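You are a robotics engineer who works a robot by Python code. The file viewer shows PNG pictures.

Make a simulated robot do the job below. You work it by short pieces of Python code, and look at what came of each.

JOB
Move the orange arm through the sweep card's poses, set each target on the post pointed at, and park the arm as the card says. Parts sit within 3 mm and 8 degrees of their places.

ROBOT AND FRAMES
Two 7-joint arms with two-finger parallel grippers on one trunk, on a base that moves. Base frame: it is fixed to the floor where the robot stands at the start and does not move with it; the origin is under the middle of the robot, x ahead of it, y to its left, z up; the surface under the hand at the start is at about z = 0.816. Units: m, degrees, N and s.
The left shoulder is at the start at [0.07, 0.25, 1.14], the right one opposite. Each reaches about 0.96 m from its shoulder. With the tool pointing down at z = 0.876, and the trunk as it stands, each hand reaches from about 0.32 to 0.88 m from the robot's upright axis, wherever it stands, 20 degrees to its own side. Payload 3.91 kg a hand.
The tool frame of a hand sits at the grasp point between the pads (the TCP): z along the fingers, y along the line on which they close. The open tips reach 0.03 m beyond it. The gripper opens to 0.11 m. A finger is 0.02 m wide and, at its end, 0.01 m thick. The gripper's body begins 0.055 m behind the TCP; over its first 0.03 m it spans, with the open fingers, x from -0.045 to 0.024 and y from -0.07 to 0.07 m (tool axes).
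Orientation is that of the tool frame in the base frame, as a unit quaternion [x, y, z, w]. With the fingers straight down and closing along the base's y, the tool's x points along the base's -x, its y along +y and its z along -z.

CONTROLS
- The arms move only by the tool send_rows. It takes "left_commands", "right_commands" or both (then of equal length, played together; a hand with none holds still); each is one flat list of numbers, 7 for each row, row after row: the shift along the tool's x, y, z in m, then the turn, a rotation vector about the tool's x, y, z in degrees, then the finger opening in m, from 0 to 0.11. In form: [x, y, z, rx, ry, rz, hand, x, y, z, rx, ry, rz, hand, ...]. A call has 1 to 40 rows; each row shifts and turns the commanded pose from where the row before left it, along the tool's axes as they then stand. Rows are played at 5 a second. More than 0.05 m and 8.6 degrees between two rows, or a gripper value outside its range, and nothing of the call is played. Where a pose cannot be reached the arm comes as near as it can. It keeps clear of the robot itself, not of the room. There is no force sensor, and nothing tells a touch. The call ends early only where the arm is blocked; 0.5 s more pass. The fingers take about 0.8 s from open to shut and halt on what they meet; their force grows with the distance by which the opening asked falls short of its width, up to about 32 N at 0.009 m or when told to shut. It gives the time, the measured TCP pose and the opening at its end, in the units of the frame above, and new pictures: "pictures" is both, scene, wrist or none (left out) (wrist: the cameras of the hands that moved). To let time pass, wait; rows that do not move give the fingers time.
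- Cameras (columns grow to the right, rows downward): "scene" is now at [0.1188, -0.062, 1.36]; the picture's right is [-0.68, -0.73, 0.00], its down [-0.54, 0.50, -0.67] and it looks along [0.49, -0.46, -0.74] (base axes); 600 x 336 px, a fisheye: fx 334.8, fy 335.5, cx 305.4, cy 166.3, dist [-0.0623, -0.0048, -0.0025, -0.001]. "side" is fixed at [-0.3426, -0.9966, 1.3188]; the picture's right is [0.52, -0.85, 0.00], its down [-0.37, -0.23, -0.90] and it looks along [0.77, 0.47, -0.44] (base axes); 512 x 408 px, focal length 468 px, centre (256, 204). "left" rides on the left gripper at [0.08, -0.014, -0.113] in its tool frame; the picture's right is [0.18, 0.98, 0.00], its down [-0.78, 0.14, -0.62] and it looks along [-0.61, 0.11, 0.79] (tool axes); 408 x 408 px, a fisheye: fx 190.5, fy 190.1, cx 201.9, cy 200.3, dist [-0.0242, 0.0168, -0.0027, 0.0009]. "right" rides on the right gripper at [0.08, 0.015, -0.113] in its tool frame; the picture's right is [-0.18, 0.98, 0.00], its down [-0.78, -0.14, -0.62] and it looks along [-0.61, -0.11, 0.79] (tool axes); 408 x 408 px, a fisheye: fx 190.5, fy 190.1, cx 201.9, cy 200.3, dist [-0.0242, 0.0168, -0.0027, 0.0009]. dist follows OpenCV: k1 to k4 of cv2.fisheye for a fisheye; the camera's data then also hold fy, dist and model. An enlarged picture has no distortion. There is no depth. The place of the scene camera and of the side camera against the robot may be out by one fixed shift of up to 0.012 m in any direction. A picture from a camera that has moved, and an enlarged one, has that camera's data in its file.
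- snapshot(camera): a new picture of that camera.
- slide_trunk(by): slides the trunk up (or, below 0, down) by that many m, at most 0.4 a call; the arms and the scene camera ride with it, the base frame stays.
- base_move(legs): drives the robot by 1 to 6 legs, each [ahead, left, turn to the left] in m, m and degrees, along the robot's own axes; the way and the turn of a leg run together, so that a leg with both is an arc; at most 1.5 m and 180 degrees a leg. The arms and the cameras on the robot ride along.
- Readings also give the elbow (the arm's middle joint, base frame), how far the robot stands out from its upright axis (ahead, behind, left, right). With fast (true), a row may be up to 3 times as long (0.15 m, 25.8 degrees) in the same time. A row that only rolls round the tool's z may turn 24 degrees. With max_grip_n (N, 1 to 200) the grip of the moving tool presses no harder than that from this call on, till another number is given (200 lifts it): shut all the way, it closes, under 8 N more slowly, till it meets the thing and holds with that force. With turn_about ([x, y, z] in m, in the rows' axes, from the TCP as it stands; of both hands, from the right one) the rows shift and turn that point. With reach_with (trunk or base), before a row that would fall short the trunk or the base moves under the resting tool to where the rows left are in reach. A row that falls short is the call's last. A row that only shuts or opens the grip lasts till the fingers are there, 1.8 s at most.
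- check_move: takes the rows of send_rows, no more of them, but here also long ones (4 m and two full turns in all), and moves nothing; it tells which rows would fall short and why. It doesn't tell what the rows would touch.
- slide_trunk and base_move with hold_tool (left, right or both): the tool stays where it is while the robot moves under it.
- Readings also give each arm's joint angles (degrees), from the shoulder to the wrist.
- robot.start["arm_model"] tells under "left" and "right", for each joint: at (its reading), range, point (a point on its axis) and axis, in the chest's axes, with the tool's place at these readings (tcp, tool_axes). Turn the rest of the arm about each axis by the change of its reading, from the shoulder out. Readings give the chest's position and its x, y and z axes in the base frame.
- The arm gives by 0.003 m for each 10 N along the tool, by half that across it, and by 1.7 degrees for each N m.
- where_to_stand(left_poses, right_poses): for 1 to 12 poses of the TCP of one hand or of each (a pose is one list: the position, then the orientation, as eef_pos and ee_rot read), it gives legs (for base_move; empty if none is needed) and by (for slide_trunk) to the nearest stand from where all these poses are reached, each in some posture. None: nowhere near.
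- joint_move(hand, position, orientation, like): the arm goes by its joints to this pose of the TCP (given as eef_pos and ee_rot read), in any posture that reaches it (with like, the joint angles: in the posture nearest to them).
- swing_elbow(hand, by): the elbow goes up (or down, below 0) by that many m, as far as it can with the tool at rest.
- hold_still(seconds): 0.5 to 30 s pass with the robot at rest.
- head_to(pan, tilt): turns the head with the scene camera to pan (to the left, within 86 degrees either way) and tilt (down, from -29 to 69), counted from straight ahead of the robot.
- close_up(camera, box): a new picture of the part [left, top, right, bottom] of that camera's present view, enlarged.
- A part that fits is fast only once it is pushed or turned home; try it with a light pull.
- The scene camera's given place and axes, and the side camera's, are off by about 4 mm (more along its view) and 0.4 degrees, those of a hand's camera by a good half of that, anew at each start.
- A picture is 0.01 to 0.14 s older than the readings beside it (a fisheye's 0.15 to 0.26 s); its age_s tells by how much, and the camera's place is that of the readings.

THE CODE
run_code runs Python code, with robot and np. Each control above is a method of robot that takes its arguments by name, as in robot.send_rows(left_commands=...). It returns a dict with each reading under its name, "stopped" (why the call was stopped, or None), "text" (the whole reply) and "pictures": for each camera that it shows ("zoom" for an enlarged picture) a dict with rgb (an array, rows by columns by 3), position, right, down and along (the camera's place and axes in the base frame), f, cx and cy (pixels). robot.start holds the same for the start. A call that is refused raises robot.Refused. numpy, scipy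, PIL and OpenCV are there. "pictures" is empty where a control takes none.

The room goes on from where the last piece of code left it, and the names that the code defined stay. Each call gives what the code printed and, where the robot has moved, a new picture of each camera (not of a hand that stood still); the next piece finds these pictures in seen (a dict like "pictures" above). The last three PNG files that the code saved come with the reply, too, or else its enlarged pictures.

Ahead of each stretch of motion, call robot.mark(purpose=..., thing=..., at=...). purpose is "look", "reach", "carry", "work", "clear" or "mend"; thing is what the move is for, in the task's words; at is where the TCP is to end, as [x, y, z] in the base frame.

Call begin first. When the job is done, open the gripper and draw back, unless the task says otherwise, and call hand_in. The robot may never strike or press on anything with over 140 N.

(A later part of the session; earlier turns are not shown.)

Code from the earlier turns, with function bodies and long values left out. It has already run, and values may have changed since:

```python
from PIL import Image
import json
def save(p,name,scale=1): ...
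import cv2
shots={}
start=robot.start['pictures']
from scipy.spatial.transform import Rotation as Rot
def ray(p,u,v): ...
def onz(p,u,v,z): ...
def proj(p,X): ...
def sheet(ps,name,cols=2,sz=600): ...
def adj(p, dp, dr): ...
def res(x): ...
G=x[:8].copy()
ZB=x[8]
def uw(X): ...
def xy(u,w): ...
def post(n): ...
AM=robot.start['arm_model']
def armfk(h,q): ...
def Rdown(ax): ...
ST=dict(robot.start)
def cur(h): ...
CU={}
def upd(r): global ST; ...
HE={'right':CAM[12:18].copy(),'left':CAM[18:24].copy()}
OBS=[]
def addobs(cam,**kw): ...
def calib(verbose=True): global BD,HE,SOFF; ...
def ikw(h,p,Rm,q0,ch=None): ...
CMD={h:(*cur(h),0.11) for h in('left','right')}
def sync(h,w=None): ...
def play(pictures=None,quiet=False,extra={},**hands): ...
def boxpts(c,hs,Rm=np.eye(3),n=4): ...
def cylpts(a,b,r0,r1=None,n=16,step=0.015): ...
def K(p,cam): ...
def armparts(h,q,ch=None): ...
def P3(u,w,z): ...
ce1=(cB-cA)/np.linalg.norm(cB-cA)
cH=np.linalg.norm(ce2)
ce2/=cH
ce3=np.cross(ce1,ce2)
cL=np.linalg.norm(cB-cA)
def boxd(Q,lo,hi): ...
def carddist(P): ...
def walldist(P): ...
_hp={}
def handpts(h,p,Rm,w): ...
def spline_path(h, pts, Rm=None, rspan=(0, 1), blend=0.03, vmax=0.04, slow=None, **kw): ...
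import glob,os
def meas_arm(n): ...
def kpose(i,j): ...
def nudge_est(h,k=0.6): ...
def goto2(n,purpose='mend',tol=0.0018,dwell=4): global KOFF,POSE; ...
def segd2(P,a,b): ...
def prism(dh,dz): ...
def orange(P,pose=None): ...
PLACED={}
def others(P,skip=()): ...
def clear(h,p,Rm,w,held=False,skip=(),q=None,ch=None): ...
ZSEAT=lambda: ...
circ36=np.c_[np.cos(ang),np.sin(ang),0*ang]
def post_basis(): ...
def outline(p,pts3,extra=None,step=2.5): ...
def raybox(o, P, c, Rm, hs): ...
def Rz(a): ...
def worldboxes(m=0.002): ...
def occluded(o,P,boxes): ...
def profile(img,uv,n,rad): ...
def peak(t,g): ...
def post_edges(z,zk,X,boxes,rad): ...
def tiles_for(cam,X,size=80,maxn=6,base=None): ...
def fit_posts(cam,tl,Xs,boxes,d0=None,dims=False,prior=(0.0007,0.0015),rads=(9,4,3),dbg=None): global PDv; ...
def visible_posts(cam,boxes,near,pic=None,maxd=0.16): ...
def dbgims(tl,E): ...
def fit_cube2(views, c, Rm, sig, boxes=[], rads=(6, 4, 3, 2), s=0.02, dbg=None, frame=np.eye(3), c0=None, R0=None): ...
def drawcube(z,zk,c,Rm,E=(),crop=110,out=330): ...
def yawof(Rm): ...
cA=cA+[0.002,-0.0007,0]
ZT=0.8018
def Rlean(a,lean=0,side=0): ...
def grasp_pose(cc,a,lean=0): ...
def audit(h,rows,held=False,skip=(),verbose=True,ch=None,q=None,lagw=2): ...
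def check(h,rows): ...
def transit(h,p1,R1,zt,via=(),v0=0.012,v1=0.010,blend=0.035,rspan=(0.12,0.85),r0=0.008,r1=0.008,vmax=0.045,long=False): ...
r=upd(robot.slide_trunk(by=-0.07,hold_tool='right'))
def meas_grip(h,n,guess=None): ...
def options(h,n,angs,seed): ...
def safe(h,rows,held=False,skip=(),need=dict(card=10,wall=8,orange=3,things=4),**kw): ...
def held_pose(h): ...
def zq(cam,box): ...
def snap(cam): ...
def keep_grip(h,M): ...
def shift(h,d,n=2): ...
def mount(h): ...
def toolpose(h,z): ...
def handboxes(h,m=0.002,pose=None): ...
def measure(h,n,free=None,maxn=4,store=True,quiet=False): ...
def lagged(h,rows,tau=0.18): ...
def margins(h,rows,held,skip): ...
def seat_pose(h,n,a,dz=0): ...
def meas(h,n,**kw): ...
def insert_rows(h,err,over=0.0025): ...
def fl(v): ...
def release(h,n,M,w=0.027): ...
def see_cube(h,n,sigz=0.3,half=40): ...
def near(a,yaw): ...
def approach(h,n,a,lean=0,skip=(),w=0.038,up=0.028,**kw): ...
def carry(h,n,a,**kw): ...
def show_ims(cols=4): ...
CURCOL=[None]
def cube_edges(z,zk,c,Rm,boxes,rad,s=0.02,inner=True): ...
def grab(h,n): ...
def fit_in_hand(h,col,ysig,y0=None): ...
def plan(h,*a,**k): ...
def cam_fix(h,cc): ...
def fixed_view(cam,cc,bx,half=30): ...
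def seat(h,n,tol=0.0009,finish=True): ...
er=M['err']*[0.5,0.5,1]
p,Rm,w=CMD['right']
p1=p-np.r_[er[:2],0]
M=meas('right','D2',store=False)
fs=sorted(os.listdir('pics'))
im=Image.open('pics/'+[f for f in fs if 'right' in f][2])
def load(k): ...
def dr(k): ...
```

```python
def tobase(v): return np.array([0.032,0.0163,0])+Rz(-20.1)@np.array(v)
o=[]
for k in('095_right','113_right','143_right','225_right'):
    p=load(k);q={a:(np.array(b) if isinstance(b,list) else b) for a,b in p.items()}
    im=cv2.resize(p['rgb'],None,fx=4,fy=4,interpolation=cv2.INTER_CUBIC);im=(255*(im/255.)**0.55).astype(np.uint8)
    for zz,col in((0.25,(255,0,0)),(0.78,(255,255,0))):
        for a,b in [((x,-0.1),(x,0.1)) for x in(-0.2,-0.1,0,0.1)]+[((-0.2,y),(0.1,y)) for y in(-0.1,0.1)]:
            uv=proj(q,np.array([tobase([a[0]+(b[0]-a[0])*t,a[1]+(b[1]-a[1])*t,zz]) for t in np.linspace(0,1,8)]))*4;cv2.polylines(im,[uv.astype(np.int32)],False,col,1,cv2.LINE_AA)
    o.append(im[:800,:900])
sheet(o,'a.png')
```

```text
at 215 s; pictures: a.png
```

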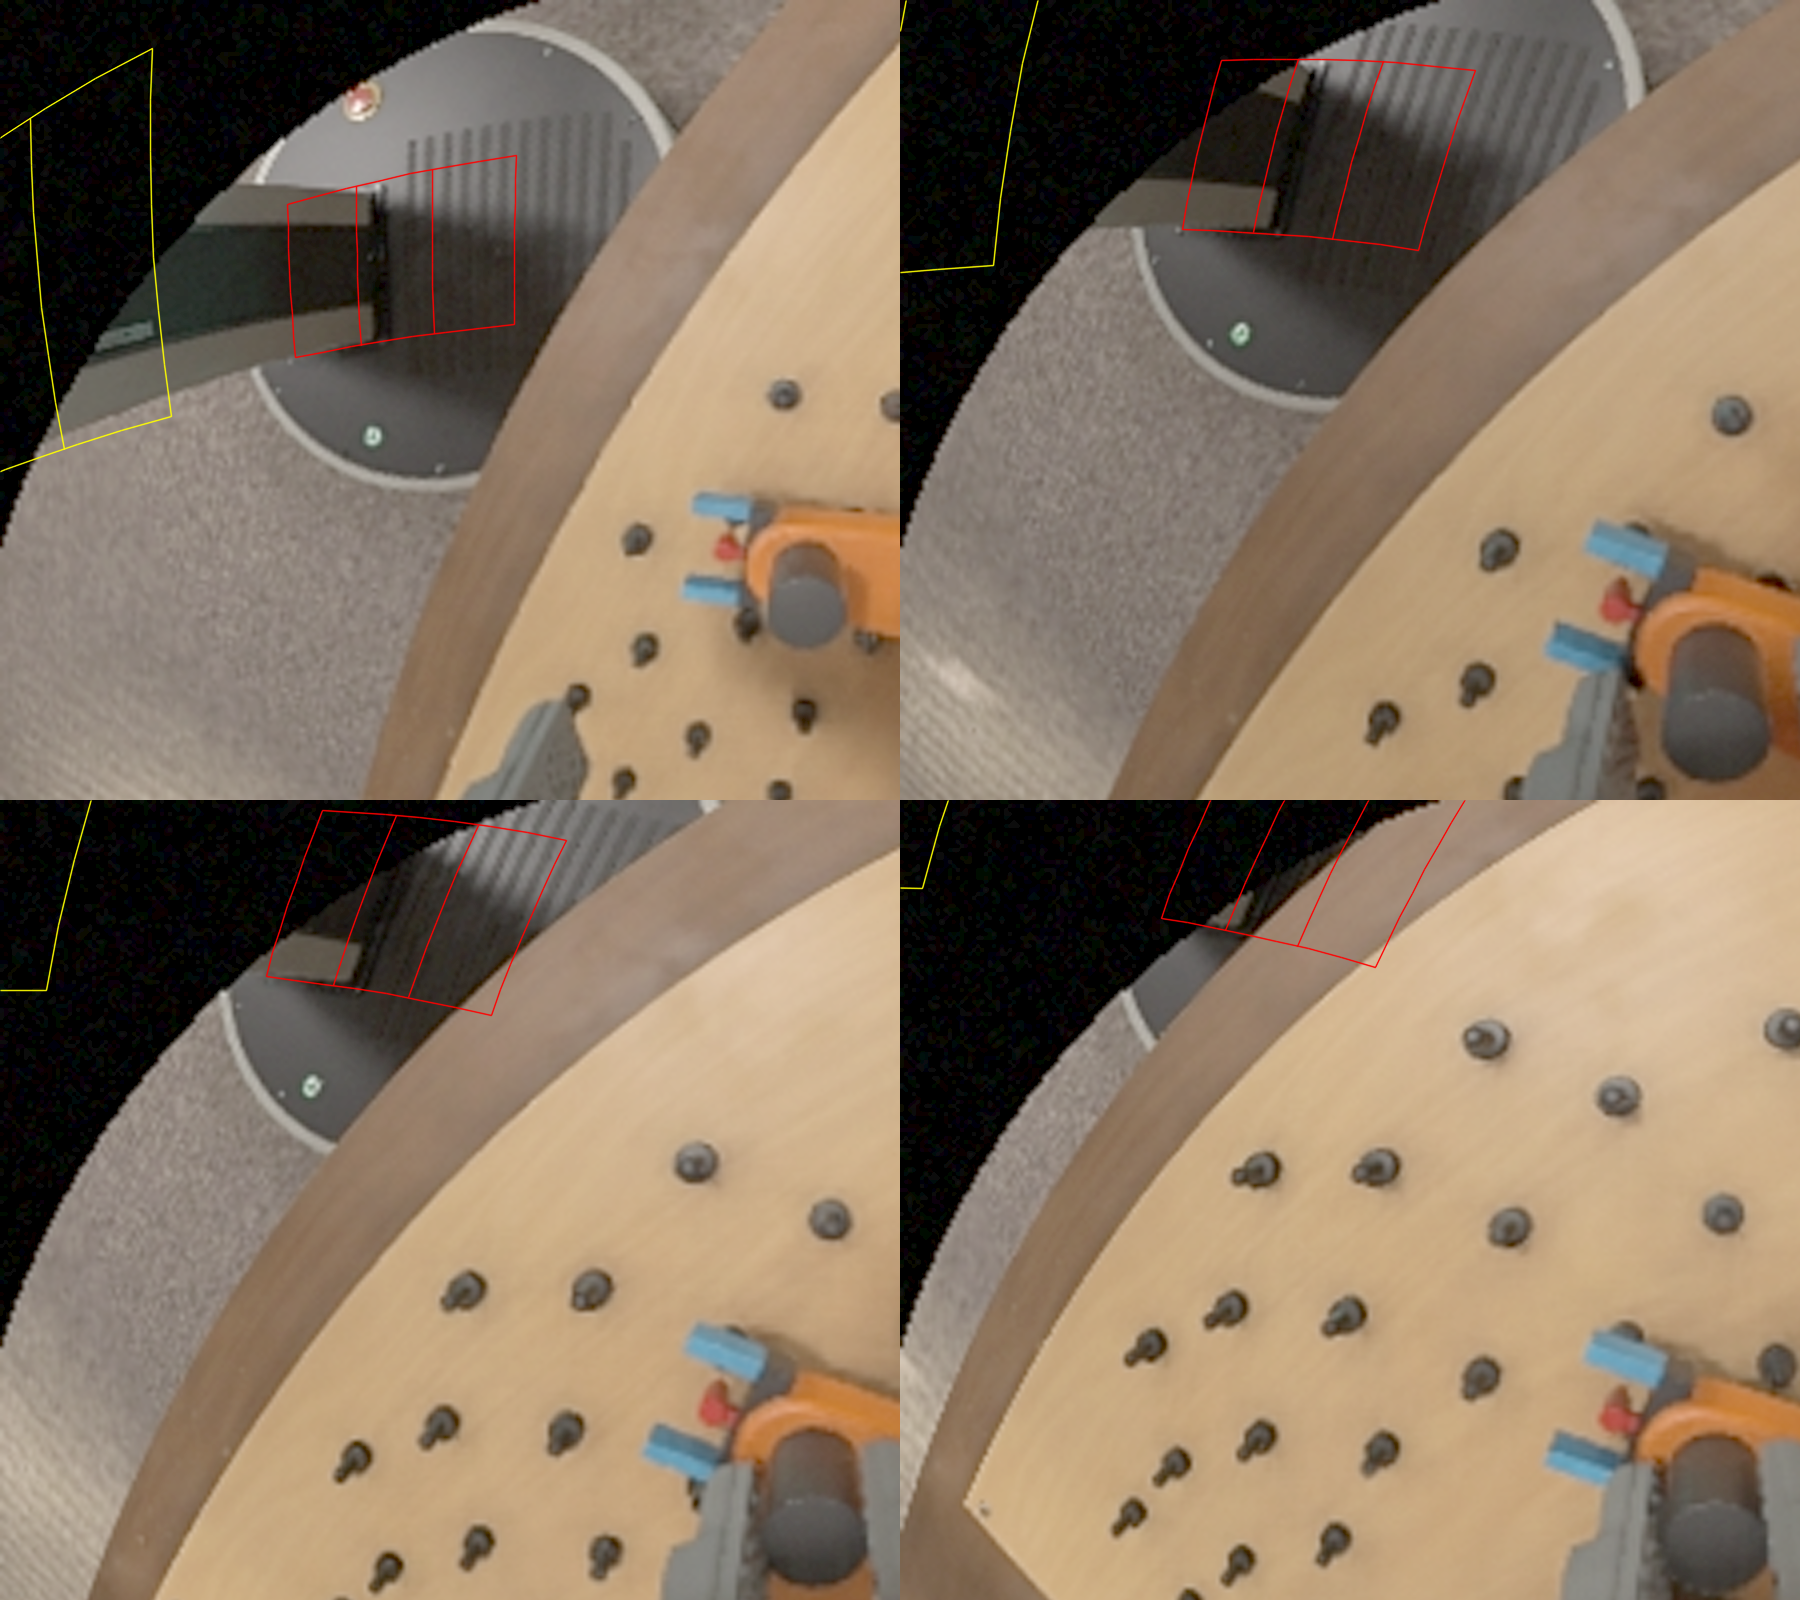

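```python
import time
def chest_at(u0,w0,phi,zc):
    return np.r_[xy(u0,w0),zc],Rz(39.45-phi)
def swivel_of(h,pts):
    S_,E_,W_=pts[1],pts[3],pts[5];d=(W_-S_)/np.linalg.norm(W_-S_);up=np.array([0,0,1.])-d[2]*d;up/=np.linalg.norm(up);out=np.cross(up,d)*(1 if h=='left' else -1);v=E_-S_
    return np.degrees(np.arctan2(v@out,v@up))
def ik_sw(h,p,Rm,psi,q0,ch,it=40):
    c,Rc=ch;pos=Rc.T@(p-c);Rt=Rc.T@Rm;q=np.array(q0,float);lo,hi=np.array(AM[h]['range']).T
    for k in range(it):
        pp,RR,pts,axs=armfk(h,q);s0=swivel_of(h,pts)
        e=np.r_[pos-pp,0.3*Rot.from_matrix(Rt@RR.T).as_rotvec(),0.15*np.radians((psi-s0+180)%360-180)]
        if np.linalg.norm(e)<3e-4: break
        J=np.zeros((7,7));J[:3]=np.cross(axs,pp-pts).T;J[3:6]=0.3*axs.T
        for j in range(4):
            P2=pts.copy();P2[j+1:]+=1e-4*np.cross(axs[j],pts[j+1:]-pts[j]);J[6,j]=0.15*np.radians(swivel_of(h,P2)-s0)/1e-4
        d=J.T@np.linalg.solve(J@J.T+2e-5*np.eye(7),e);d*=min(1,0.35/np.abs(d).max());q=np.clip(q+np.degrees(d),lo+2,hi-2)
    return q,np.linalg.norm(e)
for h in('left','right'): print(h,swivel_of(h,armfk(h,ST[h+'_joint angles'])[2]))
CU['gB']=dict(col='green',p=P3(0.826,0.668,0.8118),yaw=39.0)
FAR=['bB','rB','wB2','wB1','gB']
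for n in FAR: print(n,uw(CU[n]['p']),CU[n]['yaw'])
# hand-only clearance for each heading and lean, at the grasp and on the way down past the card's top
WALL=0.913
for n in FAR[:4]:
    for k in range(4):
        a=CU[n]['yaw']+90*k;o=[]
        for lean in(-6,0,6):
            p,Rm=grasp_pose(CU[n]['p'],a,lean);cs_=[clear('left',p+[0,0,dz],Rm,0.036,skip=(n,)) for dz in(0,0.04,0.08,0.11,0.14,0.17,0.2)]
            o.append((lean,int(min(c['card'] for c in cs_)*1e3),int(min(c['wall'] for c in cs_)*1e3)))
        print(n,round(a),o)
```

```text
left 95.17882589769228
right 97.82327507938808
bB [0.5665 0.8387] 5.185214174438044
rB [0.6802 0.8471] 59.08759911586184
wB2 [0.7653 0.8498] 89.07059757345446
wB1 [0.8459 0.8066] 7.9035397902808455
gB [0.826 0.668] 39.0
bB 5 [(-6, 12, 9), (0, 17, 4), (6, 22, -3)]
bB 95 [(-6, 8, 4), (0, 0, 16), (6, -15, 23)]
bB 185 [(-6, 22, -3), (0, 17, 4), (6, 12, 9)]
bB 275 [(-6, 22, -17), (0, 29, -31), (6, 31, -44)]
rB 59 [(-6, 24, -10), (0, 20, -6), (6, 17, -3)]
rB 149 [(-6, 20, 0), (0, 6, 13), (6, -5, 23)]
rB 239 [(-6, 17, -3), (0, 20, -6), (6, 24, -10)]
rB 329 [(-6, 33, -19), (0, 41, -35), (6, 41, -49)]
wB2 89 [(-6, 36, -9), (0, 36, 0), (6, 31, 7)]
wB2 179 [(-6, 36, -12), (0, 37, -4), (6, 29, 1)]
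wB2 269 [(-6, 31, -25), (0, 36, -38), (6, 36, -50)]
wB2 359 [(-6, 31, 1), (0, 37, -4), (6, 36, -12)]
wB1 8 [(-6, 42, 40), (0, 55, 35), (6, 66, 28)]
wB1 98 [(-6, 32, 38), (0, 32, 50), (6, 32, 57)]
wB1 188 [(-6, 19, 28), (0, 9, 35), (6, 2, 40)]
wB1 278 [(-6, 32, 13), (0, 32, 0), (6, 32, -13)]
at 215 s; pictures: none, as the robot has not moved
```

```python
def loadn(k): return {a:(np.array(b) if isinstance(b,list) else b) for a,b in load(k).items()}
zs_=[f[:-5] for f in fs if f.endswith('zoom.json')]
cand=[k for k in zs_[:60] if abs(load(k)['position'][0]-0.1188)<1e-3 and load(k)['f']<560]
for k in cand: print(k,{a:b for a,b in load(k).items() if a in('f','cx','cy')})
d0=[b for b in OBS if b['cam']=='scene' and b['stand']==0][0]['d'];print(d0)
z=zq('side',[235,20,320,120]);shots['corner']=z
def enh(p,g=3): 
    im=p['rgb'].astype(float);m=cv2.GaussianBlur(im,(0,0),25);return np.clip(128+(cv2.GaussianBlur(im,(0,0),1.2)-m)*g,0,255).astype(np.uint8)
sheet([enh(z,5)]+[enh(load(k),4) for k in cand[:3]],'a.png',2)
```

```text
035_zoom {'f': 277.5, 'cx': 594.9, 'cy': 594.9}
[ 0.0082  0.0058 -0.001  -0.0022  0.0021 -0.0088]
at 215 s; pictures: a.png
```

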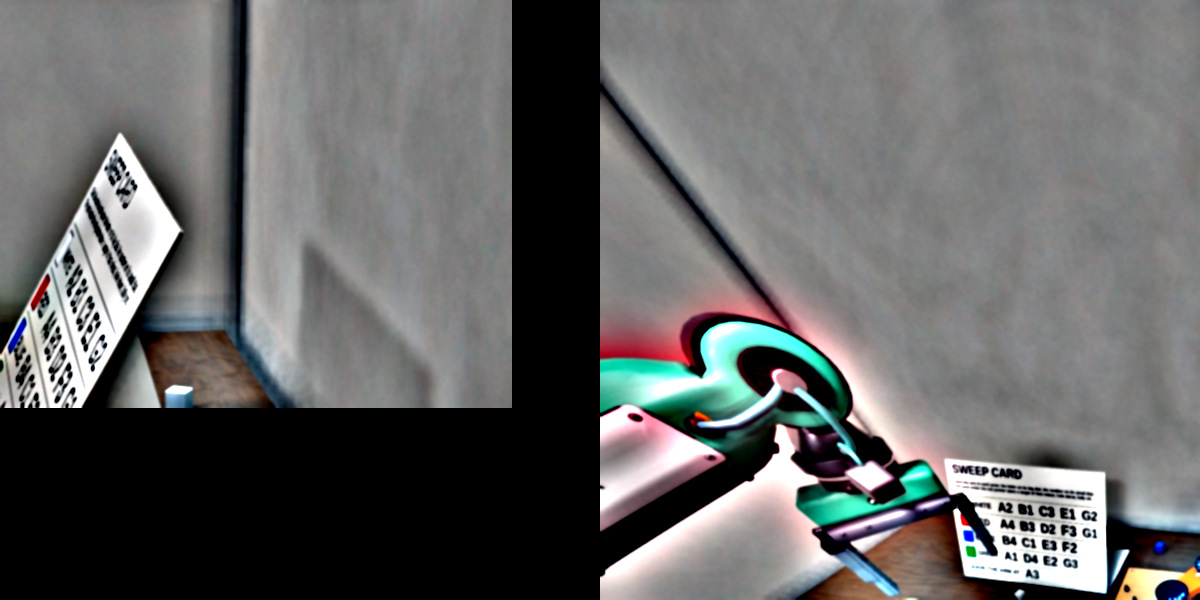

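```python
zk=K(shots['corner'],'side');pk=adj(loadn('035_zoom'),d0[:3],d0[3:])
def hline(p,u,v): o,d=ray(p,u,v);return uw(o),uw(d)
for us,vs_ in((246,30),(243,200),(240,310)):
    for uc,vc in((45,133),(165,296)):
        o1,d1=hline(zk,us,vs_);o2,d2=hline(pk,uc,vc);t=np.linalg.solve(np.c_[d1,-d2],o2-o1);print((us,vs_),(uc,vc),o1+t[0]*d1)
print('table far corner',uw(onz(zk,223,330,ZT)),uw(onz(zk,272,404,ZT)))
SD=K(start['side'],'side');print('table near corner',uw(onz(SD,457,385,ZT)))
print('card top L',hline(zk,120,133),uw(onz(zk,120,133,1.067)),'top R',uw(onz(zk,181,230,1.067)))
for u_,px in((0.763,(120,133)),(0.340,(181,230))):
    o,d=ray(zk,*px);t=(u_-uw(o)[0])/uw(d)[0];print(uw(o+t*d),(o+t*d)[2])
print('model',uw(cA+ce2*cH),uw(cA+ce2*cH+ce1*cL),(cA+ce2*cH)[2])
```

```text
(246, 30) (45, 133) [1.1488 0.9186]
(246, 30) (165, 296) [1.1667 0.9218]
(243, 200) (45, 133) [1.1489 0.9186]
(243, 200) (165, 296) [1.1667 0.9218]
(240, 310) (45, 133) [1.1467 0.9171]
(240, 310) (165, 296) [1.1646 0.9203]
table far corner [1.1417 0.8978] [0.8497 0.8972]
table near corner [-0.4765  0.8937]
card top L (array([-0.9032,  0.5546]), array([0.9832, 0.1117])) [0.7564 0.7431] top R [0.3404 0.7349]
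[0.763  0.7439] 1.0660336589722113
[0.34   0.7349] 1.0670834938015523
model [0.3396 0.7348] [0.7626 0.7448] 1.067
at 215 s; pictures: none, as the robot has not moved
```

```python
WALL=0.917
def handparts(h,w):
    s=1 if h=='right' else -1
    al=np.array([-0.61,-0.11*s,0.79]);ri=np.array([-0.18*s,0.98,0]);Rc_=np.c_[ri,np.cross(al,ri),al]
    return dict(f1=boxpts([0,w/2+0.005,0.016],[0.01,0.005,0.014]),f2=boxpts([0,-w/2-0.005,0.016],[0.01,0.005,0.014]),
      f3=boxpts([0,w/2+0.0075,-0.027],[0.011,0.0075,0.028]),f4=boxpts([0,-w/2-0.0075,-0.027],[0.011,0.0075,0.028]),
      body=boxpts([0,0,-0.08],[0.024,0.064,0.025]),back=boxpts([-0.034,0,-0.088],[0.011,0.025,0.02]),
      fl=cylpts([0,0,-0.105],[0,0,-0.15],0.036),cam=boxpts(np.array([0.08,0.015*s,-0.113])-al*0.016,[0.013,0.013,0.013],Rc_))
_hp.clear()
def cw(h,p,Rm,w,q,ch):
    A=armparts(h,q,ch);P=np.vstack([handpts(h,p,Rm,w)]+list(A.values()));return carddist(P).min(),walldist(P).min()
def selfd(h,p,Rm,q,ch):
    A=armparts(h,q,ch);P=np.vstack([handpts(h,p,Rm,0.03),A['wrist'],A['fore'],A['elbow']]);Q=(P-ch[0])@ch[1]
    return min(boxd(Q,[-0.12,-0.19,-0.22],[0.15,0.19,0.12]).min(),boxd(Q,[-0.05,-0.1,0.1],[0.16,0.1,0.33]).min())
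SEED=[130,20,-130,90,-40,60,-60.]
def best_grasp(n,ch,heads,leans,psis=(0,25),h='left'):
    out=[]
    for a in heads:
        for psi in psis:
            q=None
            for lean in leans:
                p,Rm=grasp_pose(CU[n]['p'],a,lean)
                for sd0 in ([q] if q is not None else [])+[SEED[:6]+[j7] for j7 in(-60,60)]:
                    qq,e=ik_sw(h,p,Rm,psi,sd0,ch)
                    if e<1e-3: break
                if e>=1e-3: continue
                q=qq;c_,w_=cw(h,p,Rm,0.034,q,ch);out.append((round(min(c_,w_)*1e3),round(a),lean,psi,round(c_*1e3),round(w_*1e3),q.round(0).tolist()))
    return sorted(out,reverse=True)
t0=time.time()
for st in [(0.28,0.25,90,1.35),(0.28,0.27,105,1.38),(0.28,0.30,110,1.38)]:
    ch=chest_at(*st);print(st)
    for n,heads in (('bB',(95.2,185.2,5.2)),('rB',(149.1,59.1)),('wB2',(89.1,179.1))):
        for o in best_grasp(n,ch,heads,(-6,-3,0,3,6,9,12),psis=(0,))[:2]: print('  ',n,o)
print(time.time()-t0)
```

```text
(0.28, 0.25, 90, 1.35)
(0.28, 0.27, 105, 1.38)
(0.28, 0.3, 110, 1.38)
16.587647676467896
at 215 s; pictures: none, as the robot has not moved
```

```python
ch=chest_at(0.28,0.27,105,1.38);p,Rm=grasp_pose(CU['bB']['p'],95.2,0);q=np.array([90,60,-80,90,-90,80,-60.])
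print(ST['left_joint angles'])
for psi in(90,75,60,45,30,20,10,0):
    q,e=ik_sw('left',p,Rm,psi,q,ch,it=80);f_=armfk('left',q);print(psi,q.round(0),round(e,4),uw(ch[1]@f_[2][3]+ch[0]),round((ch[1]@f_[2][3]+ch[0])[2],3),np.round(cw('left',p,Rm,0.034,q,ch),3))
```

```text
[97.9, 56.1, -82.1, 113.8, -80.1, 101.4, -121.0]
90 [  29.   59.  -62.   91. -121.   65. -167.] 0.0 [0.7972 0.5991] 1.191 [-0.003  0.02 ]
75 [  50.   61.  -91.   91. -113.   55. -162.] 0.0 [0.7941 0.642 ] 1.244 [-0.     0.021]
60 [  70.   59. -119.   91. -106.   45. -157.] 0.0 [0.7736 0.6844] 1.294 [-0.     0.021]
45 [  83.   52. -141.   91.  -99.   34. -153.] 0.0 [0.7371 0.7234] 1.336 [-0.     0.022]
30 [  96.   44. -145.   95.  -91.   22. -150.] 0.1964 [0.6885 0.7554] 1.396 [-0.    -0.014]
20 [ 120.   40. -145.  118. -118.   10. -121.] 0.4954 [0.6736 0.7332] 1.525 [-0.     0.022]
10 [ 134.   35. -145.  133. -162.   -0.  -48.] 0.6079 [0.6521 0.7001] 1.601 [-0.     0.022]
0 [ 145.   24. -145.  142.  -76.  -27. -170.] 0.8171 [0.5919 0.6564] 1.675 [-0.     0.022]
at 215 s; pictures: none, as the robot has not moved
```

```python
z=zq('side',[215,75,300,175]);zk=K(z,'side');save(z,'a.png',2)
cw_=np.r_[ce1[1],-ce1[0],0]
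zb_=[k for k in zs_ if abs(load(k)['position'][0]-0.6667)<2e-3];print(zb_)
shots['prop']=z
```

```text
['482_zoom', '485_zoom', '488_zoom', '494_zoom', '495_zoom', '498_zoom']
at 215 s; pictures: a.png
```

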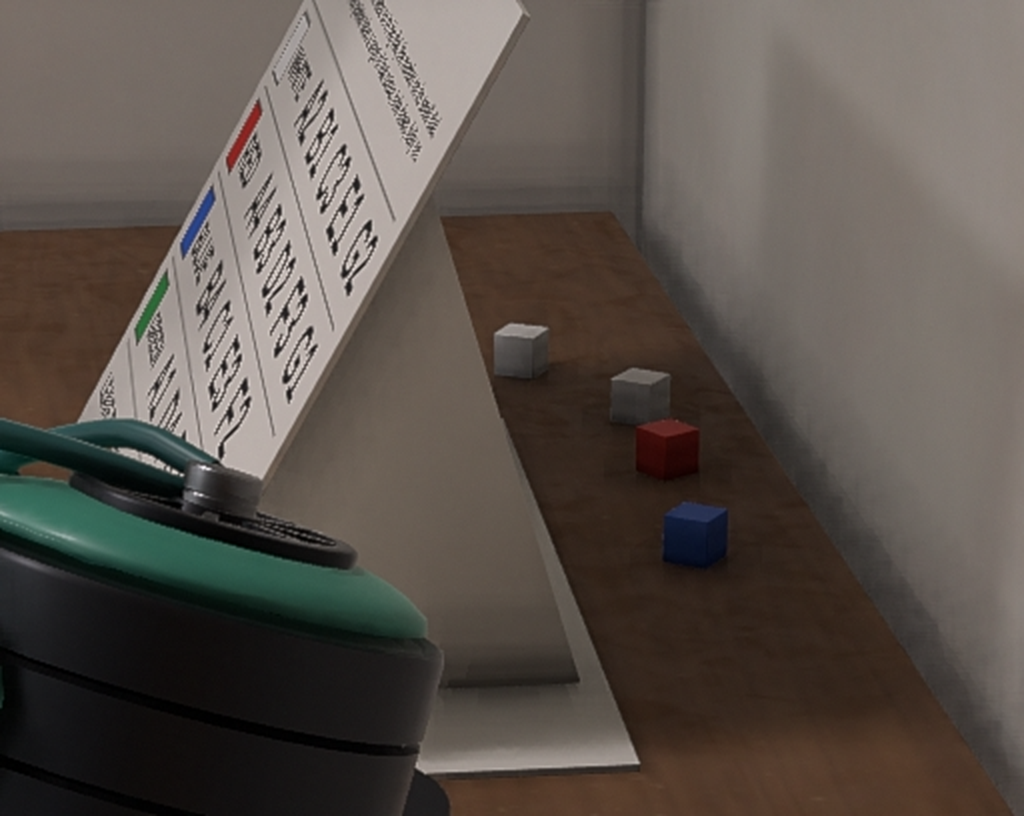

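```python
Fc=np.c_[ce1,cw_,[0,0,1]];print('foot',(onz(zk,579/2,682/2,0.804)-cA)@Fc,(onz(K(loadn('494_zoom'),'right'),464/2,465/2,0.804)-cA)@Fc)
for u,v in((579,682),(502,420),(436,198)):
    o,d=ray(zk,u/2,v/2);t=(0.084-(o-cA)@ce1)/(d@ce1);print((o+t*d-cA)@Fc)
print('card slope',ce2@Fc)
```

```text
foot [0.0839 0.1794 0.001 ] [0.0829 0.179  0.001 ]
[0.084  0.1794 0.001 ]
[0.084  0.1503 0.1028]
[0.084  0.1269 0.184 ]
card slope [0.     0.4891 0.8722]
at 215 s; pictures: none, as the robot has not moved
```

```python
def carddist(P):
    Q=(P-cA)@np.c_[ce1,ce2,ce3];d1=boxd(Q,[-0.002,0,-0.004],[cL+0.002,cH+0.001,0.003])
    Q2=(P-cA)@Fc;d2=boxd(Q2,[0,0,-0.01],[cL,0.191,0.002])
    n1=np.array([0.213,0.0605]);n1/=np.linalg.norm(n1);n2=np.array([-0.213,0.119]);n2/=np.linalg.norm(n2)
    dt=np.maximum.reduce([(Q2[:,1:]-[0.180,0])@n1,Q2[:,1:]@n2,Q2[:,2]-0.213]);da=np.maximum(0.082-Q2[:,0],Q2[:,0]-0.342)
    return np.minimum(np.minimum(d1,d2),prism(dt,da))
print(ce3@Fc)
for n in FAR[:3]:
    for k in range(3 if n=='bB' else 2):
        a=CU[n]['yaw']+90*k;o=[]
        for lean in(-8,-4,0,4,8,12):
            p,Rm=grasp_pose(CU[n]['p'],a,lean);P=handpts('left',p,Rm,0.034);o.append((lean,round(carddist(P).min()*1e3),round(walldist(P).min()*1e3)))
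        print(n,round(a),o)
def solve(h,p,Rm,psi,ch,q=None):
    for s in ([q] if q is not None else [])+[[90,50,-120,90,-100,50,j7] for j7 in(-120,-30,60)]:
        qq,e=ik_sw(h,p,Rm,psi,s,ch,it=30)
        if e<1e-3: return qq
def armd(h,q,ch):
    P=np.vstack(list(armparts(h,q,ch).values()));return round(carddist(P).min()*1e3),round(walldist(P).min()*1e3)
t0=time.time()
for st in [(0.28,0.25,90,1.35),(0.28,0.25,90,1.45),(0.28,0.32,90,1.35),(0.28,0.32,90,1.45),(0.28,0.25,110,1.35),(0.28,0.25,110,1.45),(0.28,0.30,125,1.35),(0.28,0.30,125,1.45)]:
    ch=chest_at(*st);print(st)
    for n,a in(('bB',95.2),('rB',149.1)):
        p,Rm=grasp_pose(CU[n]['p'],a,0);o=[];q=None
        for psi in(60,50,42,35,28):
            q=solve('left',p,Rm,psi,ch,q)
            if q is None: break
            o.append((psi,armd('left',q,ch)));ql=q
        print('  ',n,o,ql.round(0) if o else None)
print(time.time()-t0)
```

```text
[-0.      0.8722 -0.4891]
bB 5 [(-8, 17, 18), (-4, 21, 15), (0, 24, 12), (4, 28, 7), (8, 28, 2), (12, 28, -3)]
bB 95 [(-8, 28, 8), (-4, 17, 15), (0, 6, 22), (4, -4, 27), (8, -15, 32), (12, -25, 37)]
bB 185 [(-8, 28, 2), (-4, 28, 7), (0, 24, 12), (4, 21, 15), (8, 17, 18), (12, 14, 22)]
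rB 59 [(-8, 33, -5), (-4, 31, -2), (0, 28, 2), (4, 27, 3), (8, 26, 5), (12, 26, 7)]
rB 149 [(-8, 42, 2), (-4, 29, 10), (0, 18, 19), (4, 6, 25), (8, -5, 32), (12, -16, 38)]
wB2 89 [(-8, 37, -6), (-4, 37, 1), (0, 37, 7), (4, 37, 12), (8, 38, 16), (12, 38, 21)]
wB2 179 [(-8, 37, -9), (-4, 38, -3), (0, 38, 3), (4, 38, 7), (8, 36, 10), (12, 28, 14)]
(0.28, 0.25, 90, 1.35)
   bB [(60, (8, 20)), (50, (16, 20)), (42, (21, 20))] [  89.   28. -145.   80.  -78.   36. -168.]
   rB [(60, (1, 13)), (50, (9, 14)), (42, (16, 14))] [  87.   38. -143.   74.  -72.   37. -132.]
(0.28, 0.25, 90, 1.45)
   bB [] None
   rB [(60, (5, 16)), (50, (13, 16)), (42, (18, 17)), (35, (21, 18))] [  74.   31. -144.   58.  -60.   32. -143.]
(0.28, 0.32, 90, 1.35)
   bB [(60, (19, 22)), (50, (28, 22))] [  87.   37. -139.   94.  -99.   39. -152.]
   rB [(60, (9, 12)), (50, (19, 12))] [  85.   49. -137.   88.  -93.   40. -118.]
(0.28, 0.32, 90, 1.45)
   bB [(60, (22, 21)), (50, (29, 21)), (42, (34, 22))] [  76.   28. -144.   79.  -95.   29. -155.]
   rB [(60, (14, 12)), (50, (23, 12)), (42, (29, 12))] [  73.   40. -138.   73.  -86.   30. -123.]
(0.28, 0.25, 110, 1.35)
   bB [(60, (15, 21)), (50, (25, 22))] [  85.   62. -137.   95. -100.   39. -156.]
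   rB [(60, (6, 12)), (50, (16, 12))] [  79.   73. -130.   88.  -92.   40. -123.]
(0.28, 0.25, 110, 1.45)
   bB [(60, (20, 21)), (50, (28, 21)), (42, (33, 21)), (35, (37, 21))] [  75.   50. -143.   80.  -92.   25. -157.]
   rB [(60, (12, 13)), (50, (21, 13)), (42, (27, 13)), (35, (32, 14)), (28, (36, 14))] [  73.   57. -145.   73.  -71.   22. -132.]
(0.28, 0.3, 125, 1.35)
   bB [(60, (20, 22)), (50, (31, 24))] [ -23.   87.  -32.  108. -118.   40. -147.]
   rB [] None
(0.28, 0.3, 125, 1.45)
   bB [(60, (25, 22)), (50, (35, 23)), (42, (41, 26)), (35, (45, 28)), (28, (49, 33))] [  64.   72. -137.   94. -124.   21. -130.]
   rB [(60, (15, 13)), (50, (25, 12)), (42, (33, 12)), (35, (39, 12)), (28, (43, 12))] [  23.   82.  -94.   85.  -99.   20. -115.]
2.4693212509155273
at 215 s; pictures: none, as the robot has not moved
```

```python
def post_eval(h,n,a,lean,ch,psis=(45,60,75,90)):
    p,Rm=grasp_pose(np.r_[post(n),ZB+0.016],a,lean);o=[];q=None
    for psi in psis:
        q=solve(h,p,Rm,psi,ch,q if q is not None else np.array([90,10,-120,110,-100,50,-60.]))
        if q is None: o.append((psi,None));continue
        o.append((psi,armd(h,q,ch)[0],round(selfd(h,p,Rm,q,ch)*1e3),int(q[1]),int(q[2]),int(q[6])))
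    return o
for st in [(0.28,0.25,105,1.42),(0.28,0.25,115,1.42),(0.28,0.28,120,1.44),(0.29,0.2,120,1.42)]:
    ch=chest_at(*st);print(st)
    for n,a,l in(('bB',185.2,8),('rB',149.1,0),('wB2',89.1,10),('wB2',179.1,12),('wB1',98,0),('gB',129,0)):
        p,Rm=grasp_pose(CU[n]['p'],a,l);o=[];q=None;ql=None
        for psi in(60,50,42,35):
            q=solve('left',p,Rm,psi,ch,q)
            if q is None: break
            o.append((psi,armd('left',q,ch)));ql=q
        print('  ',n,a,o,ql.round(0) if o else None)
    for n,a in(('C1',125),('B3',195),('A1',205),('B1',205),('C3',140),('E1',140),('G2',140)): print('  ',n,post_eval('left',n,a,0,ch))
```

```text
(0.28, 0.25, 105, 1.42)
   bB 185.2 [(60, (7, 40)), (50, (15, 42)), (42, (20, 43))] [  78.   45. -142.   85. -110.   35.  -50.]
   rB 149.1 [(60, (9, 13)), (50, (20, 13)), (42, (26, 13)), (35, (30, 13))] [  78.   55. -143.   75.  -77.   28. -129.]
   wB2 89.1 [(60, (3, 49)), (50, (8, 50)), (42, (7, 53)), (35, (10, 55))] [  70.   65. -134.   69.  -55.   21.  138.]
   wB2 179.1 [(60, (-1, 38)), (50, (-2, 38)), (42, (2, 38)), (35, (4, 38))] [  74.   61. -140.   75. -104.   27.  -81.]
   wB1 98 [(60, (40, 67)), (50, (40, 67)), (42, (41, 69)), (35, (40, 70))] [  64.   69. -128.   65.  -64.   31.  148.]
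   gB 129 [(60, (19, 197)), (50, (21, 195)), (42, (23, 195)), (35, (24, 194))] [  39.   83. -104.   88.  -98.   25. -154.]
   C1 [(45, None), (60, None), (75, 114, 112, -4, -141, -31), (90, 77, 114, 3, -132, -41)]
   B3 [(45, None), (60, None), (75, 110, 135, -4, -136, 28), (90, 80, 134, 3, -126, 19)]
   A1 [(45, None), (60, 60, 178, 13, -142, 28), (75, 56, 178, 22, -130, 18), (90, 57, 171, 28, -116, 8)]
   B1 [(45, None), (60, None), (75, 86, 135, 10, -137, 35), (90, 74, 134, 18, -126, 25)]
   C3 [(45, None), (60, None), (75, 139, 127, -13, -136, -25), (90, 85, 126, -6, -127, -33)]
   E1 [(45, None), (60, None), (75, None), (90, 112, 101, -18, -130, -27)]
   G2 [(45, None), (60, None), (75, None), (90, None)]
(0.28, 0.25, 115, 1.42)
   bB 185.2 [(60, (9, 41)), (50, (19, 44)), (42, (23, 46))] [  74.   60. -137.   91. -119.   36.  -45.]
   rB 149.1 [(60, (10, 13)), (50, (21, 13)), (42, (28, 13)), (35, (33, 13))] [  71.   70. -136.   80.  -84.   26. -126.]
   wB2 89.1 [(60, (1, 50)), (50, (9, 51)), (42, (7, 53)), (35, (12, 54))] [  47.   79. -110.   72.  -59.   20.  137.]
   wB2 179.1 [(60, (0, 38)), (50, (-2, 38)), (42, (3, 38)), (35, (5, 38))] [  61.   76. -125.   79. -111.   26.  -79.]
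   wB1 98 [(60, (38, 68)), (50, (39, 69)), (42, (40, 70)), (35, (39, 69))] [ 24.  81. -87.  67. -67.  30. 146.]
   gB 129 [(60, (16, 200)), (50, (18, 198))] [ -62.   67.    9.   88. -106.   36. -164.]
   C1 [(45, None), (60, None), (75, 109, 112, 0, -142, -21), (90, 72, 114, 9, -132, -32)]
   B3 [(45, None), (60, None), (75, 107, 136, 2, -136, 37), (90, 68, 135, 10, -126, 27)]
   A1 [(45, None), (60, 49, 162, 23, -142, 37), (75, 46, 162, 32, -129, 25), (90, 44, 158, 38, -112, 13)]
   B1 [(45, None), (60, None), (75, 71, 127, 17, -138, 44), (90, 58, 126, 25, -125, 33)]
   C3 [(45, None), (60, None), (75, 146, 133, -6, -136, -16), (90, 80, 132, 1, -126, -25)]
   E1 [(45, None), (60, None), (75, 200, 111, -18, -137, -12), (90, 126, 116, -11, -129, -19)]
   G2 [(45, None), (60, None), (75, None), (90, 161, 165, -20, -119, -51)]
(0.28, 0.28, 120, 1.44)
   bB 185.2 [(60, (14, 42)), (50, (22, 46)), (42, (27, 49)), (35, (31, 50))] [  70.   65. -139.   94. -130.   32.  -33.]
   rB 149.1 [(60, (14, 13)), (50, (24, 12)), (42, (31, 12)), (35, (37, 12))] [  47.   78. -113.   83.  -95.   25. -120.]
   wB2 89.1 [(60, (3, 51)), (50, (8, 51)), (42, (9, 53)), (35, (12, 55))] [-12.  80. -52.  74. -65.  18. 138.]
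   wB2 179.1 [(60, (1, 38)), (50, (-1, 38)), (42, (4, 38)), (35, (7, 39))] [  12.   81.  -77.   81. -121.   26.  -74.]
   wB1 98 [(60, (37, 70)), (50, (40, 69)), (42, (40, 70)), (35, (40, 68))] [-32.  78. -30.  69. -71.  28. 146.]
   gB 129 [] None
   C1 [(45, None), (60, None), (75, None), (90, 79, 113, 6, -137, -21)]
   B3 [(45, None), (60, None), (75, 120, 136, 1, -140, 47), (90, 74, 138, 9, -130, 37)]
   A1 [(45, None), (60, None), (75, 35, 148, 32, -132, 35), (90, 33, 146, 39, -116, 23)]
   B1 [(45, None), (60, None), (75, 66, 122, 14, -143, 57), (90, 49, 120, 23, -131, 44)]
   C3 [(45, None), (60, None), (75, 165, 135, -7, -139, -7), (90, 105, 139, 0, -130, -16)]
   E1 [(45, None), (60, None), (75, 223, 112, -20, -140, -5), (90, 156, 119, -12, -132, -12)]
   G2 [(45, None), (60, None), (75, None), (90, 178, 164, -18, -120, -44)]
(0.29, 0.2, 120, 1.42)
   bB 185.2 [(60, (7, 39)), (50, (13, 40)), (42, (18, 42)), (35, (22, 43))] [  78.   60. -144.   85. -109.   30.  -50.]
   rB 149.1 [(60, (7, 14)), (50, (18, 14)), (42, (24, 14)), (35, (28, 15))] [  66.   72. -130.   74.  -74.   28. -135.]
   wB2 89.1 [(60, (-1, 54)), (50, (4, 55)), (42, (4, 53)), (35, (9, 49))] [ 36.  79. -98.  66. -50.  23. 130.]
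   wB2 179.1 [(60, (-2, 39)), (50, (0, 38)), (42, (1, 38)), (35, (4, 38))] [  52.   77. -116.   73. -100.   26.  -88.]
   wB1 98 [(60, (33, 69)), (50, (35, 68)), (42, (35, 66)), (35, (34, 64))] [ 13.  80. -75.  60. -60.  33. 141.]
   gB 129 [(60, (16, 201)), (50, (17, 199))] [ -62.   66.   10.   84. -100.   36. -167.]
   C1 [(45, None), (60, None), (75, 109, 132, 11, -137, -29), (90, 75, 131, 19, -126, -40)]
   B3 [(45, None), (60, 147, 167, 4, -143, 40), (75, 107, 166, 12, -132, 30), (90, 77, 166, 19, -120, 21)]
   A1 [(45, None), (60, 59, 188, 32, -138, 28), (75, 57, 188, 40, -122, 17), (90, 60, 183, 45, -102, 6)]
   B1 [(45, None), (60, 96, 150, 19, -144, 48), (75, 83, 149, 28, -132, 36), (90, 73, 147, 35, -117, 24)]
   C3 [(45, None), (60, 192, 167, -4, -142, -13), (75, 139, 166, 3, -132, -22), (90, 81, 166, 10, -121, -30)]
   E1 [(45, None), (60, 257, 145, -17, -143, -9), (75, 192, 145, -9, -134, -16), (90, 114, 144, -2, -124, -23)]
   G2 [(45, None), (60, None), (75, 216, 201, -16, -126, -52), (90, 162, 182, -13, -114, -54)]
at 215 s; pictures: none, as the robot has not moved
```

```python
def robot_pt(x,y,z):
    X,Y,Hd=ST['robot x, y, heading'];return np.array([X,Y,0])+Rz(Hd)@np.array([x,y,z])
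def legs_to(u0,w0,phi):
    # one arc that ends at the wanted stand
    X,Y,Hd=ST['robot x, y, heading'];d=Rz(-Hd)[:2,:2]@(xy(u0,w0)-[X,Y]);th=np.radians(39.45-phi-Hd)
    V=np.eye(2) if abs(th)<1e-6 else np.array([[np.sin(th),-(1-np.cos(th))],[1-np.cos(th),np.sin(th)]])/th
    v=np.linalg.solve(V,d);return [float(v[0]),float(v[1]),float(np.degrees(th))]
p0=CMD['right'][0];pr=robot_pt(0.27,-0.55,1.0)
rows=spline_path('right',[p0+[0,0,0.075],robot_pt(0.36,-0.33,0.98),pr],Rdown(110),rspan=(0.12,0.9),blend=[0.035,0.1],vmax=0.045,slow=[(p0,0.012,0.012)],ramp=1.5)
print(margins('right',rows,False,('D2',)));safe('right',rows,False,('D2',));check('right',rows)
robot.mark(purpose='clear',thing='red target on post D2',at=fl(pr))
play(right=rows)
print(legs_to(0.06,0.05,85))
robot.mark(purpose='reach',thing='red target',at=fl(CU['rF']['p']+[0,0,0.026]))
r=upd(robot.base_move(legs=[legs_to(0.06,0.05,85)]));print(r['text']);sync('left');sync('right');print(uw(np.array(ST['robot x, y, heading'][:2])))
```

```text
({'card': 260, 'wall': 271, 'orange': 80, 'things': 11}, np.float64(0.02561882951050486))
audit 15 rows; min mm (row): {'card': (261, 0), 'wall': (271, 3), 'orange': (82, 0), 'things': (13, 0)} ik 0.0256 q end [  79.  118.  -74.  130.  -82.   91. -118.]
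Traceback (most recent call last):
  File "code84", line 11, in <module>
    print(margins('right',rows,False,('D2',)));safe('right',rows,False,('D2',));check('right',rows)
                                               ~~~~^^^^^^^^^^^^^^^^^^^^^^^^^^^^
  File "code52", line 4, in safe
    assert e<0.002 and all(m[k][0]>=v for k,v in need.items()),'too tight'
           ^^^^^^^^^^^^^^^^^^^^^^^^^^^^^^^^^^^^^^^^^^^^^^^^^^^
AssertionError: too tight
at 215 s; pictures: none, as the robot has not moved
```

```python
pr=robot_pt(0.45,-0.44,1.13)
rows=spline_path('right',[p0+[0,0,0.075],robot_pt(0.46,-0.24,1.0),pr],Rdown(115),rspan=(0.1,0.6),blend=[0.04,0.1],vmax=0.045,slow=[(p0,0.012,0.012)],ramp=1.5)
print(margins('right',rows,False,('D2',)));safe('right',rows,False,('D2',));assert check('right',rows).startswith('every')
robot.mark(purpose='clear',thing='red target on post D2',at=fl(pr))
play(right=rows)
print(legs_to(0.06,0.05,85))
robot.mark(purpose='reach',thing='red target',at=fl(CU['rF']['p']+[0,0,0.026]))
r=upd(robot.base_move(legs=[legs_to(0.06,0.05,85)]));print(r['text']);sync('left');sync('right');print(uw(np.array(ST['robot x, y, heading'][:2])))
```

```text
({'card': 260, 'wall': 244, 'orange': 80, 'things': 12}, np.float64(0.0021927845521975096))
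audit 13 rows; min mm (row): {'card': (261, 0), 'wall': (244, 12), 'orange': (82, 6), 'things': (13, 0)} ik 0.0022 q end [ 98.  77. -71. 113. -77. 114. -97.]
Traceback (most recent call last):
  File "code85", line 4, in <module>
    print(margins('right',rows,False,('D2',)));safe('right',rows,False,('D2',));assert check('right',rows).startswith('every')
                                               ~~~~^^^^^^^^^^^^^^^^^^^^^^^^^^^^
  File "code52", line 4, in safe
    assert e<0.002 and all(m[k][0]>=v for k,v in need.items()),'too tight'
           ^^^^^^^^^^^^^^^^^^^^^^^^^^^^^^^^^^^^^^^^^^^^^^^^^^^
AssertionError: too tight
at 215 s; pictures: none, as the robot has not moved
```

```python
pr=robot_pt(0.45,-0.44,1.09)
rows=spline_path('right',[p0+[0,0,0.075],robot_pt(0.46,-0.24,0.99),pr],Rdown(115),rspan=(0.1,0.6),blend=[0.04,0.1],vmax=0.045,slow=[(p0,0.012,0.012)],ramp=1.5)
safe('right',rows,False,('D2',));assert check('right',rows).startswith('every')
robot.mark(purpose='clear',thing='red target on post D2',at=fl(pr))
play(right=rows)
print(legs_to(0.06,0.05,85))
robot.mark(purpose='reach',thing='red target',at=fl(CU['rF']['p']+[0,0,0.026]))
r=upd(robot.base_move(legs=[legs_to(0.06,0.05,85)]));print(r['text']);sync('left');sync('right');print(uw(np.array(ST['robot x, y, heading'][:2])))
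```

```text
audit 13 rows; min mm (row): {'card': (261, 0), 'wall': (244, 12), 'orange': (75, 7), 'things': (13, 0)} ik 0.0001 q end [ 87.  79. -64. 115. -80. 111. -97.]
every row is in reach
right 13 rows; t 218.6 pos [ 0.3034 -0.5522  1.0893] err mm [ 0.  -0.7 -0.7] rot err [-0.22 -0.13  0.07] w 0.0267 q [ 95.  80. -73. 116. -79. 109. -96.]
[0.048234166484144116, 0.010975515517207289, -25.45]
time_s: 220.6
left_eef_pos: [0.6325, -0.1834, 1.0598]
left_ee_rot: [0.39, 0.921, 0.001, -0.001]
left_width: 0.1101
left_joint angles: [98.3, 56.1, -82.6, 113.7, -79.9, 101.2, -121.1]
left_elbow: [0.7047, 0.173, 1.1766]
right_eef_pos: [0.0767, -0.6302, 1.0907]
right_ee_rot: [0.712, 0.702, 0.0, 0.001]
right_width: 0.0267
right_joint angles: [95.3, 79.5, -72.7, 116.1, -79.1, 109.4, -96.5]
right_elbow: [-0.2681, -0.5611, 1.1525]
trunk travel left (down, up): [-0.575, 0.365]
robot x, y, heading: [0.0831, -0.0039, -45.7]
stands out: [0.568, 0.29, 0.645, 0.716]
chest position: [0.0829, -0.0057, 1.1384]
chest axes: [[0.6959, -0.7181, -0.0033], [0.7181, 0.6959, 0.0007], [0.0018, -0.0028, 1.0]]
head pan, tilt: [-42.9, 47.5]
[0.0617 0.0558]
at 221 s; pictures: scene, right, left, side
```

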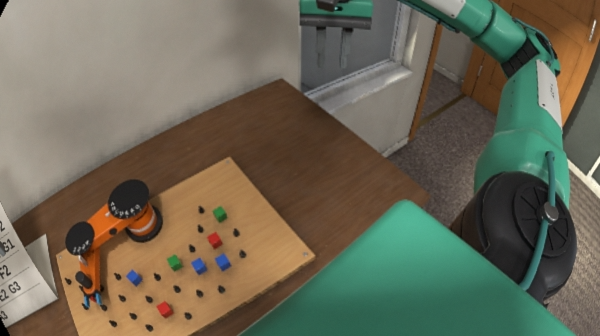

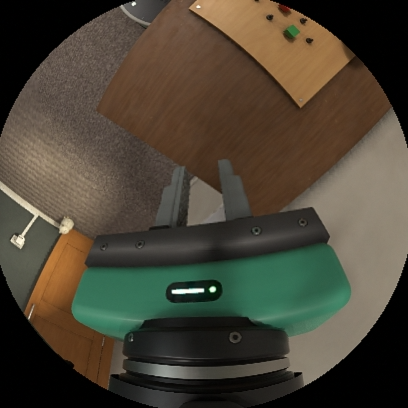

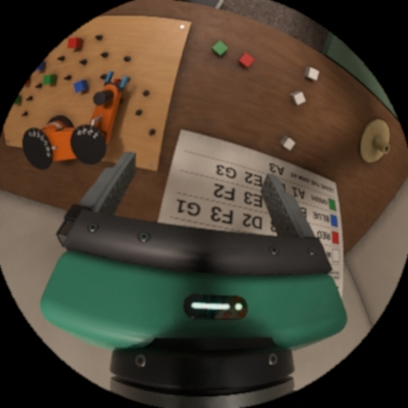

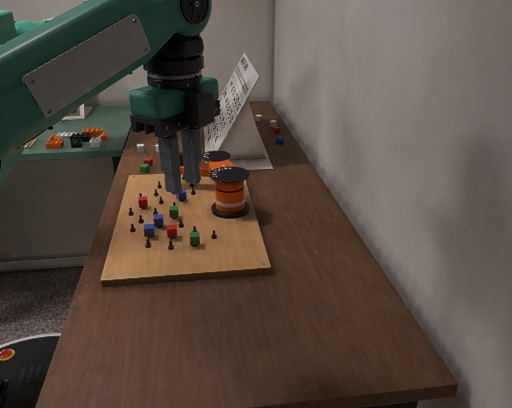

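```python
robot.mark(purpose='look',thing='targets in front of the card',at=fl(cur('left')[0]))
upd(robot.head_to(pan=8,tilt=52))
filled=set(PLACED);addobs('left',size=70);addobs('right',size=70);calib(False);print(G,ZB,HE)
for n in['gF','rF','w1','w2','w3']: CURCOL[0]=CU[n]['col'];see_cube('left',n,half=34)
show_ims(5)
q0=np.array(ST['left_joint angles'])
for n in['rF','gF','w3','w2','w1']:
    o=[]
    for a in(90,180):
        a=near(a+20,CU[n]['yaw']);p,Rm=grasp_pose(CU[n]['p'],a);q,e,el=ikw('left',p,Rm,q0);o.append((round(a),q.round(0).tolist(),round(e,3),round(min(clear('left',p,Rm,0.038,skip=(n,),q=q).values())*1e3)))
    print(n,o)
for n in['G1','G2','E1','E2','C3']:
    o=[]
    for a in(129,219):
        p,Rm=grasp_pose(np.r_[post(n),ZB+0.016],a);q,e,el=ikw('left',p,Rm,q0);o.append((a,q.round(0).tolist(),round(e,3),round(min(clear('left',p,Rm,0.028,skip=(n,),q=q).values())*1e3)))
    print(n,o)
```

```text
left 4 posts; area ratio 0.94
right 0 posts; area ratio None
[ 0.4496 -0.4442  0.13    0.11   89.3767 20.     65.     25.    ] 0.8178881236507176 {'right': array([-0.0007,  0.0017, -0.0043, -0.0034, -0.0023,  0.0039]), 'left': array([ 0.0006,  0.0008,  0.0052, -0.0052, -0.0007, -0.0001])}
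  gF seen d mm [ 0.2  0.8 -0. ] yaw 11.1 was 10.3 [ 0.32 44.    1.  ]
  rF seen d mm [ 0.   0.9 -0. ] yaw 20.0 was 19.8 [ 0.08 46.    1.  ]
  w1 seen d mm [ 0.2  1.4 -0. ] yaw 27.8 was 26.2 [ 0.19 85.    1.  ]
  w2 seen d mm [-0.2  1.2  0. ] yaw 89.1 was 89.3 [ 0.16 97.    1.  ]
  w3 seen d mm [-0.5  1.2 -0. ] yaw 45.6 was 43.6 [ 0.26 40.    0.98]
rF [(110, [76.0, 74.0, -95.0, 132.0, -106.0, 79.0, -144.0], np.float64(0.0), 6), (200, [77.0, 74.0, -97.0, 132.0, -106.0, 78.0, -54.0], np.float64(0.0), 26)]
gF [(100, [76.0, 67.0, -96.0, 135.0, -108.0, 81.0, -144.0], np.float64(0.0), 5), (190, [77.0, 67.0, -98.0, 135.0, -107.0, 80.0, -54.0], np.float64(0.0), 22)]
w3 [(134, [77.0, 92.0, -97.0, 127.0, -102.0, 74.0, -145.0], np.float64(0.0), 36), (224, [78.0, 92.0, -98.0, 127.0, -102.0, 74.0, -55.0], np.float64(0.0), 17)]
w2 [(89, [86.0, 83.0, -104.0, 119.0, -99.0, 75.0, -171.0], np.float64(0.086), 28), (179, [78.0, 83.0, -96.0, 119.0, -100.0, 76.0, -98.0], np.float64(0.0), 18)]
w1 [(116, [78.0, 72.0, -92.0, 102.0, -96.0, 78.0, -167.0], np.float64(0.0), 29), (206, [80.0, 72.0, -94.0, 102.0, -96.0, 77.0, -77.0], np.float64(0.0), 14)]
G1 [(129, [83.0, -6.0, -97.0, 99.0, -98.0, 85.0, -80.0], np.float64(0.0), 2), (219, [83.0, -6.0, -97.0, 99.0, -98.0, 85.0, 10.0], np.float64(0.0), 16)]
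G2 [(129, [83.0, -7.0, -97.0, 90.0, -97.0, 84.0, -87.0], np.float64(0.0), 6), (219, [83.0, -7.0, -97.0, 90.0, -97.0, 84.0, 3.0], np.float64(0.0), 9)]
E1 [(129, [82.0, 15.0, -98.0, 124.0, -102.0, 86.0, -75.0], np.float64(0.0), 3), (219, [82.0, 15.0, -98.0, 124.0, -102.0, 86.0, 15.0], np.float64(0.0), 6)]
E2 [(129, [82.0, 10.0, -98.0, 116.0, -101.0, 85.0, -78.0], np.float64(0.0), 11), (219, [82.0, 10.0, -97.0, 116.0, -101.0, 86.0, 12.0], np.float64(0.0), 8)]
C3 [(129, [82.0, 24.0, -97.0, 119.0, -101.0, 85.0, -89.0], np.float64(0.0), 15), (219, [82.0, 24.0, -96.0, 119.0, -101.0, 85.0, 1.0], np.float64(0.0), 4)]
at 222 s; pictures: scene, side
```

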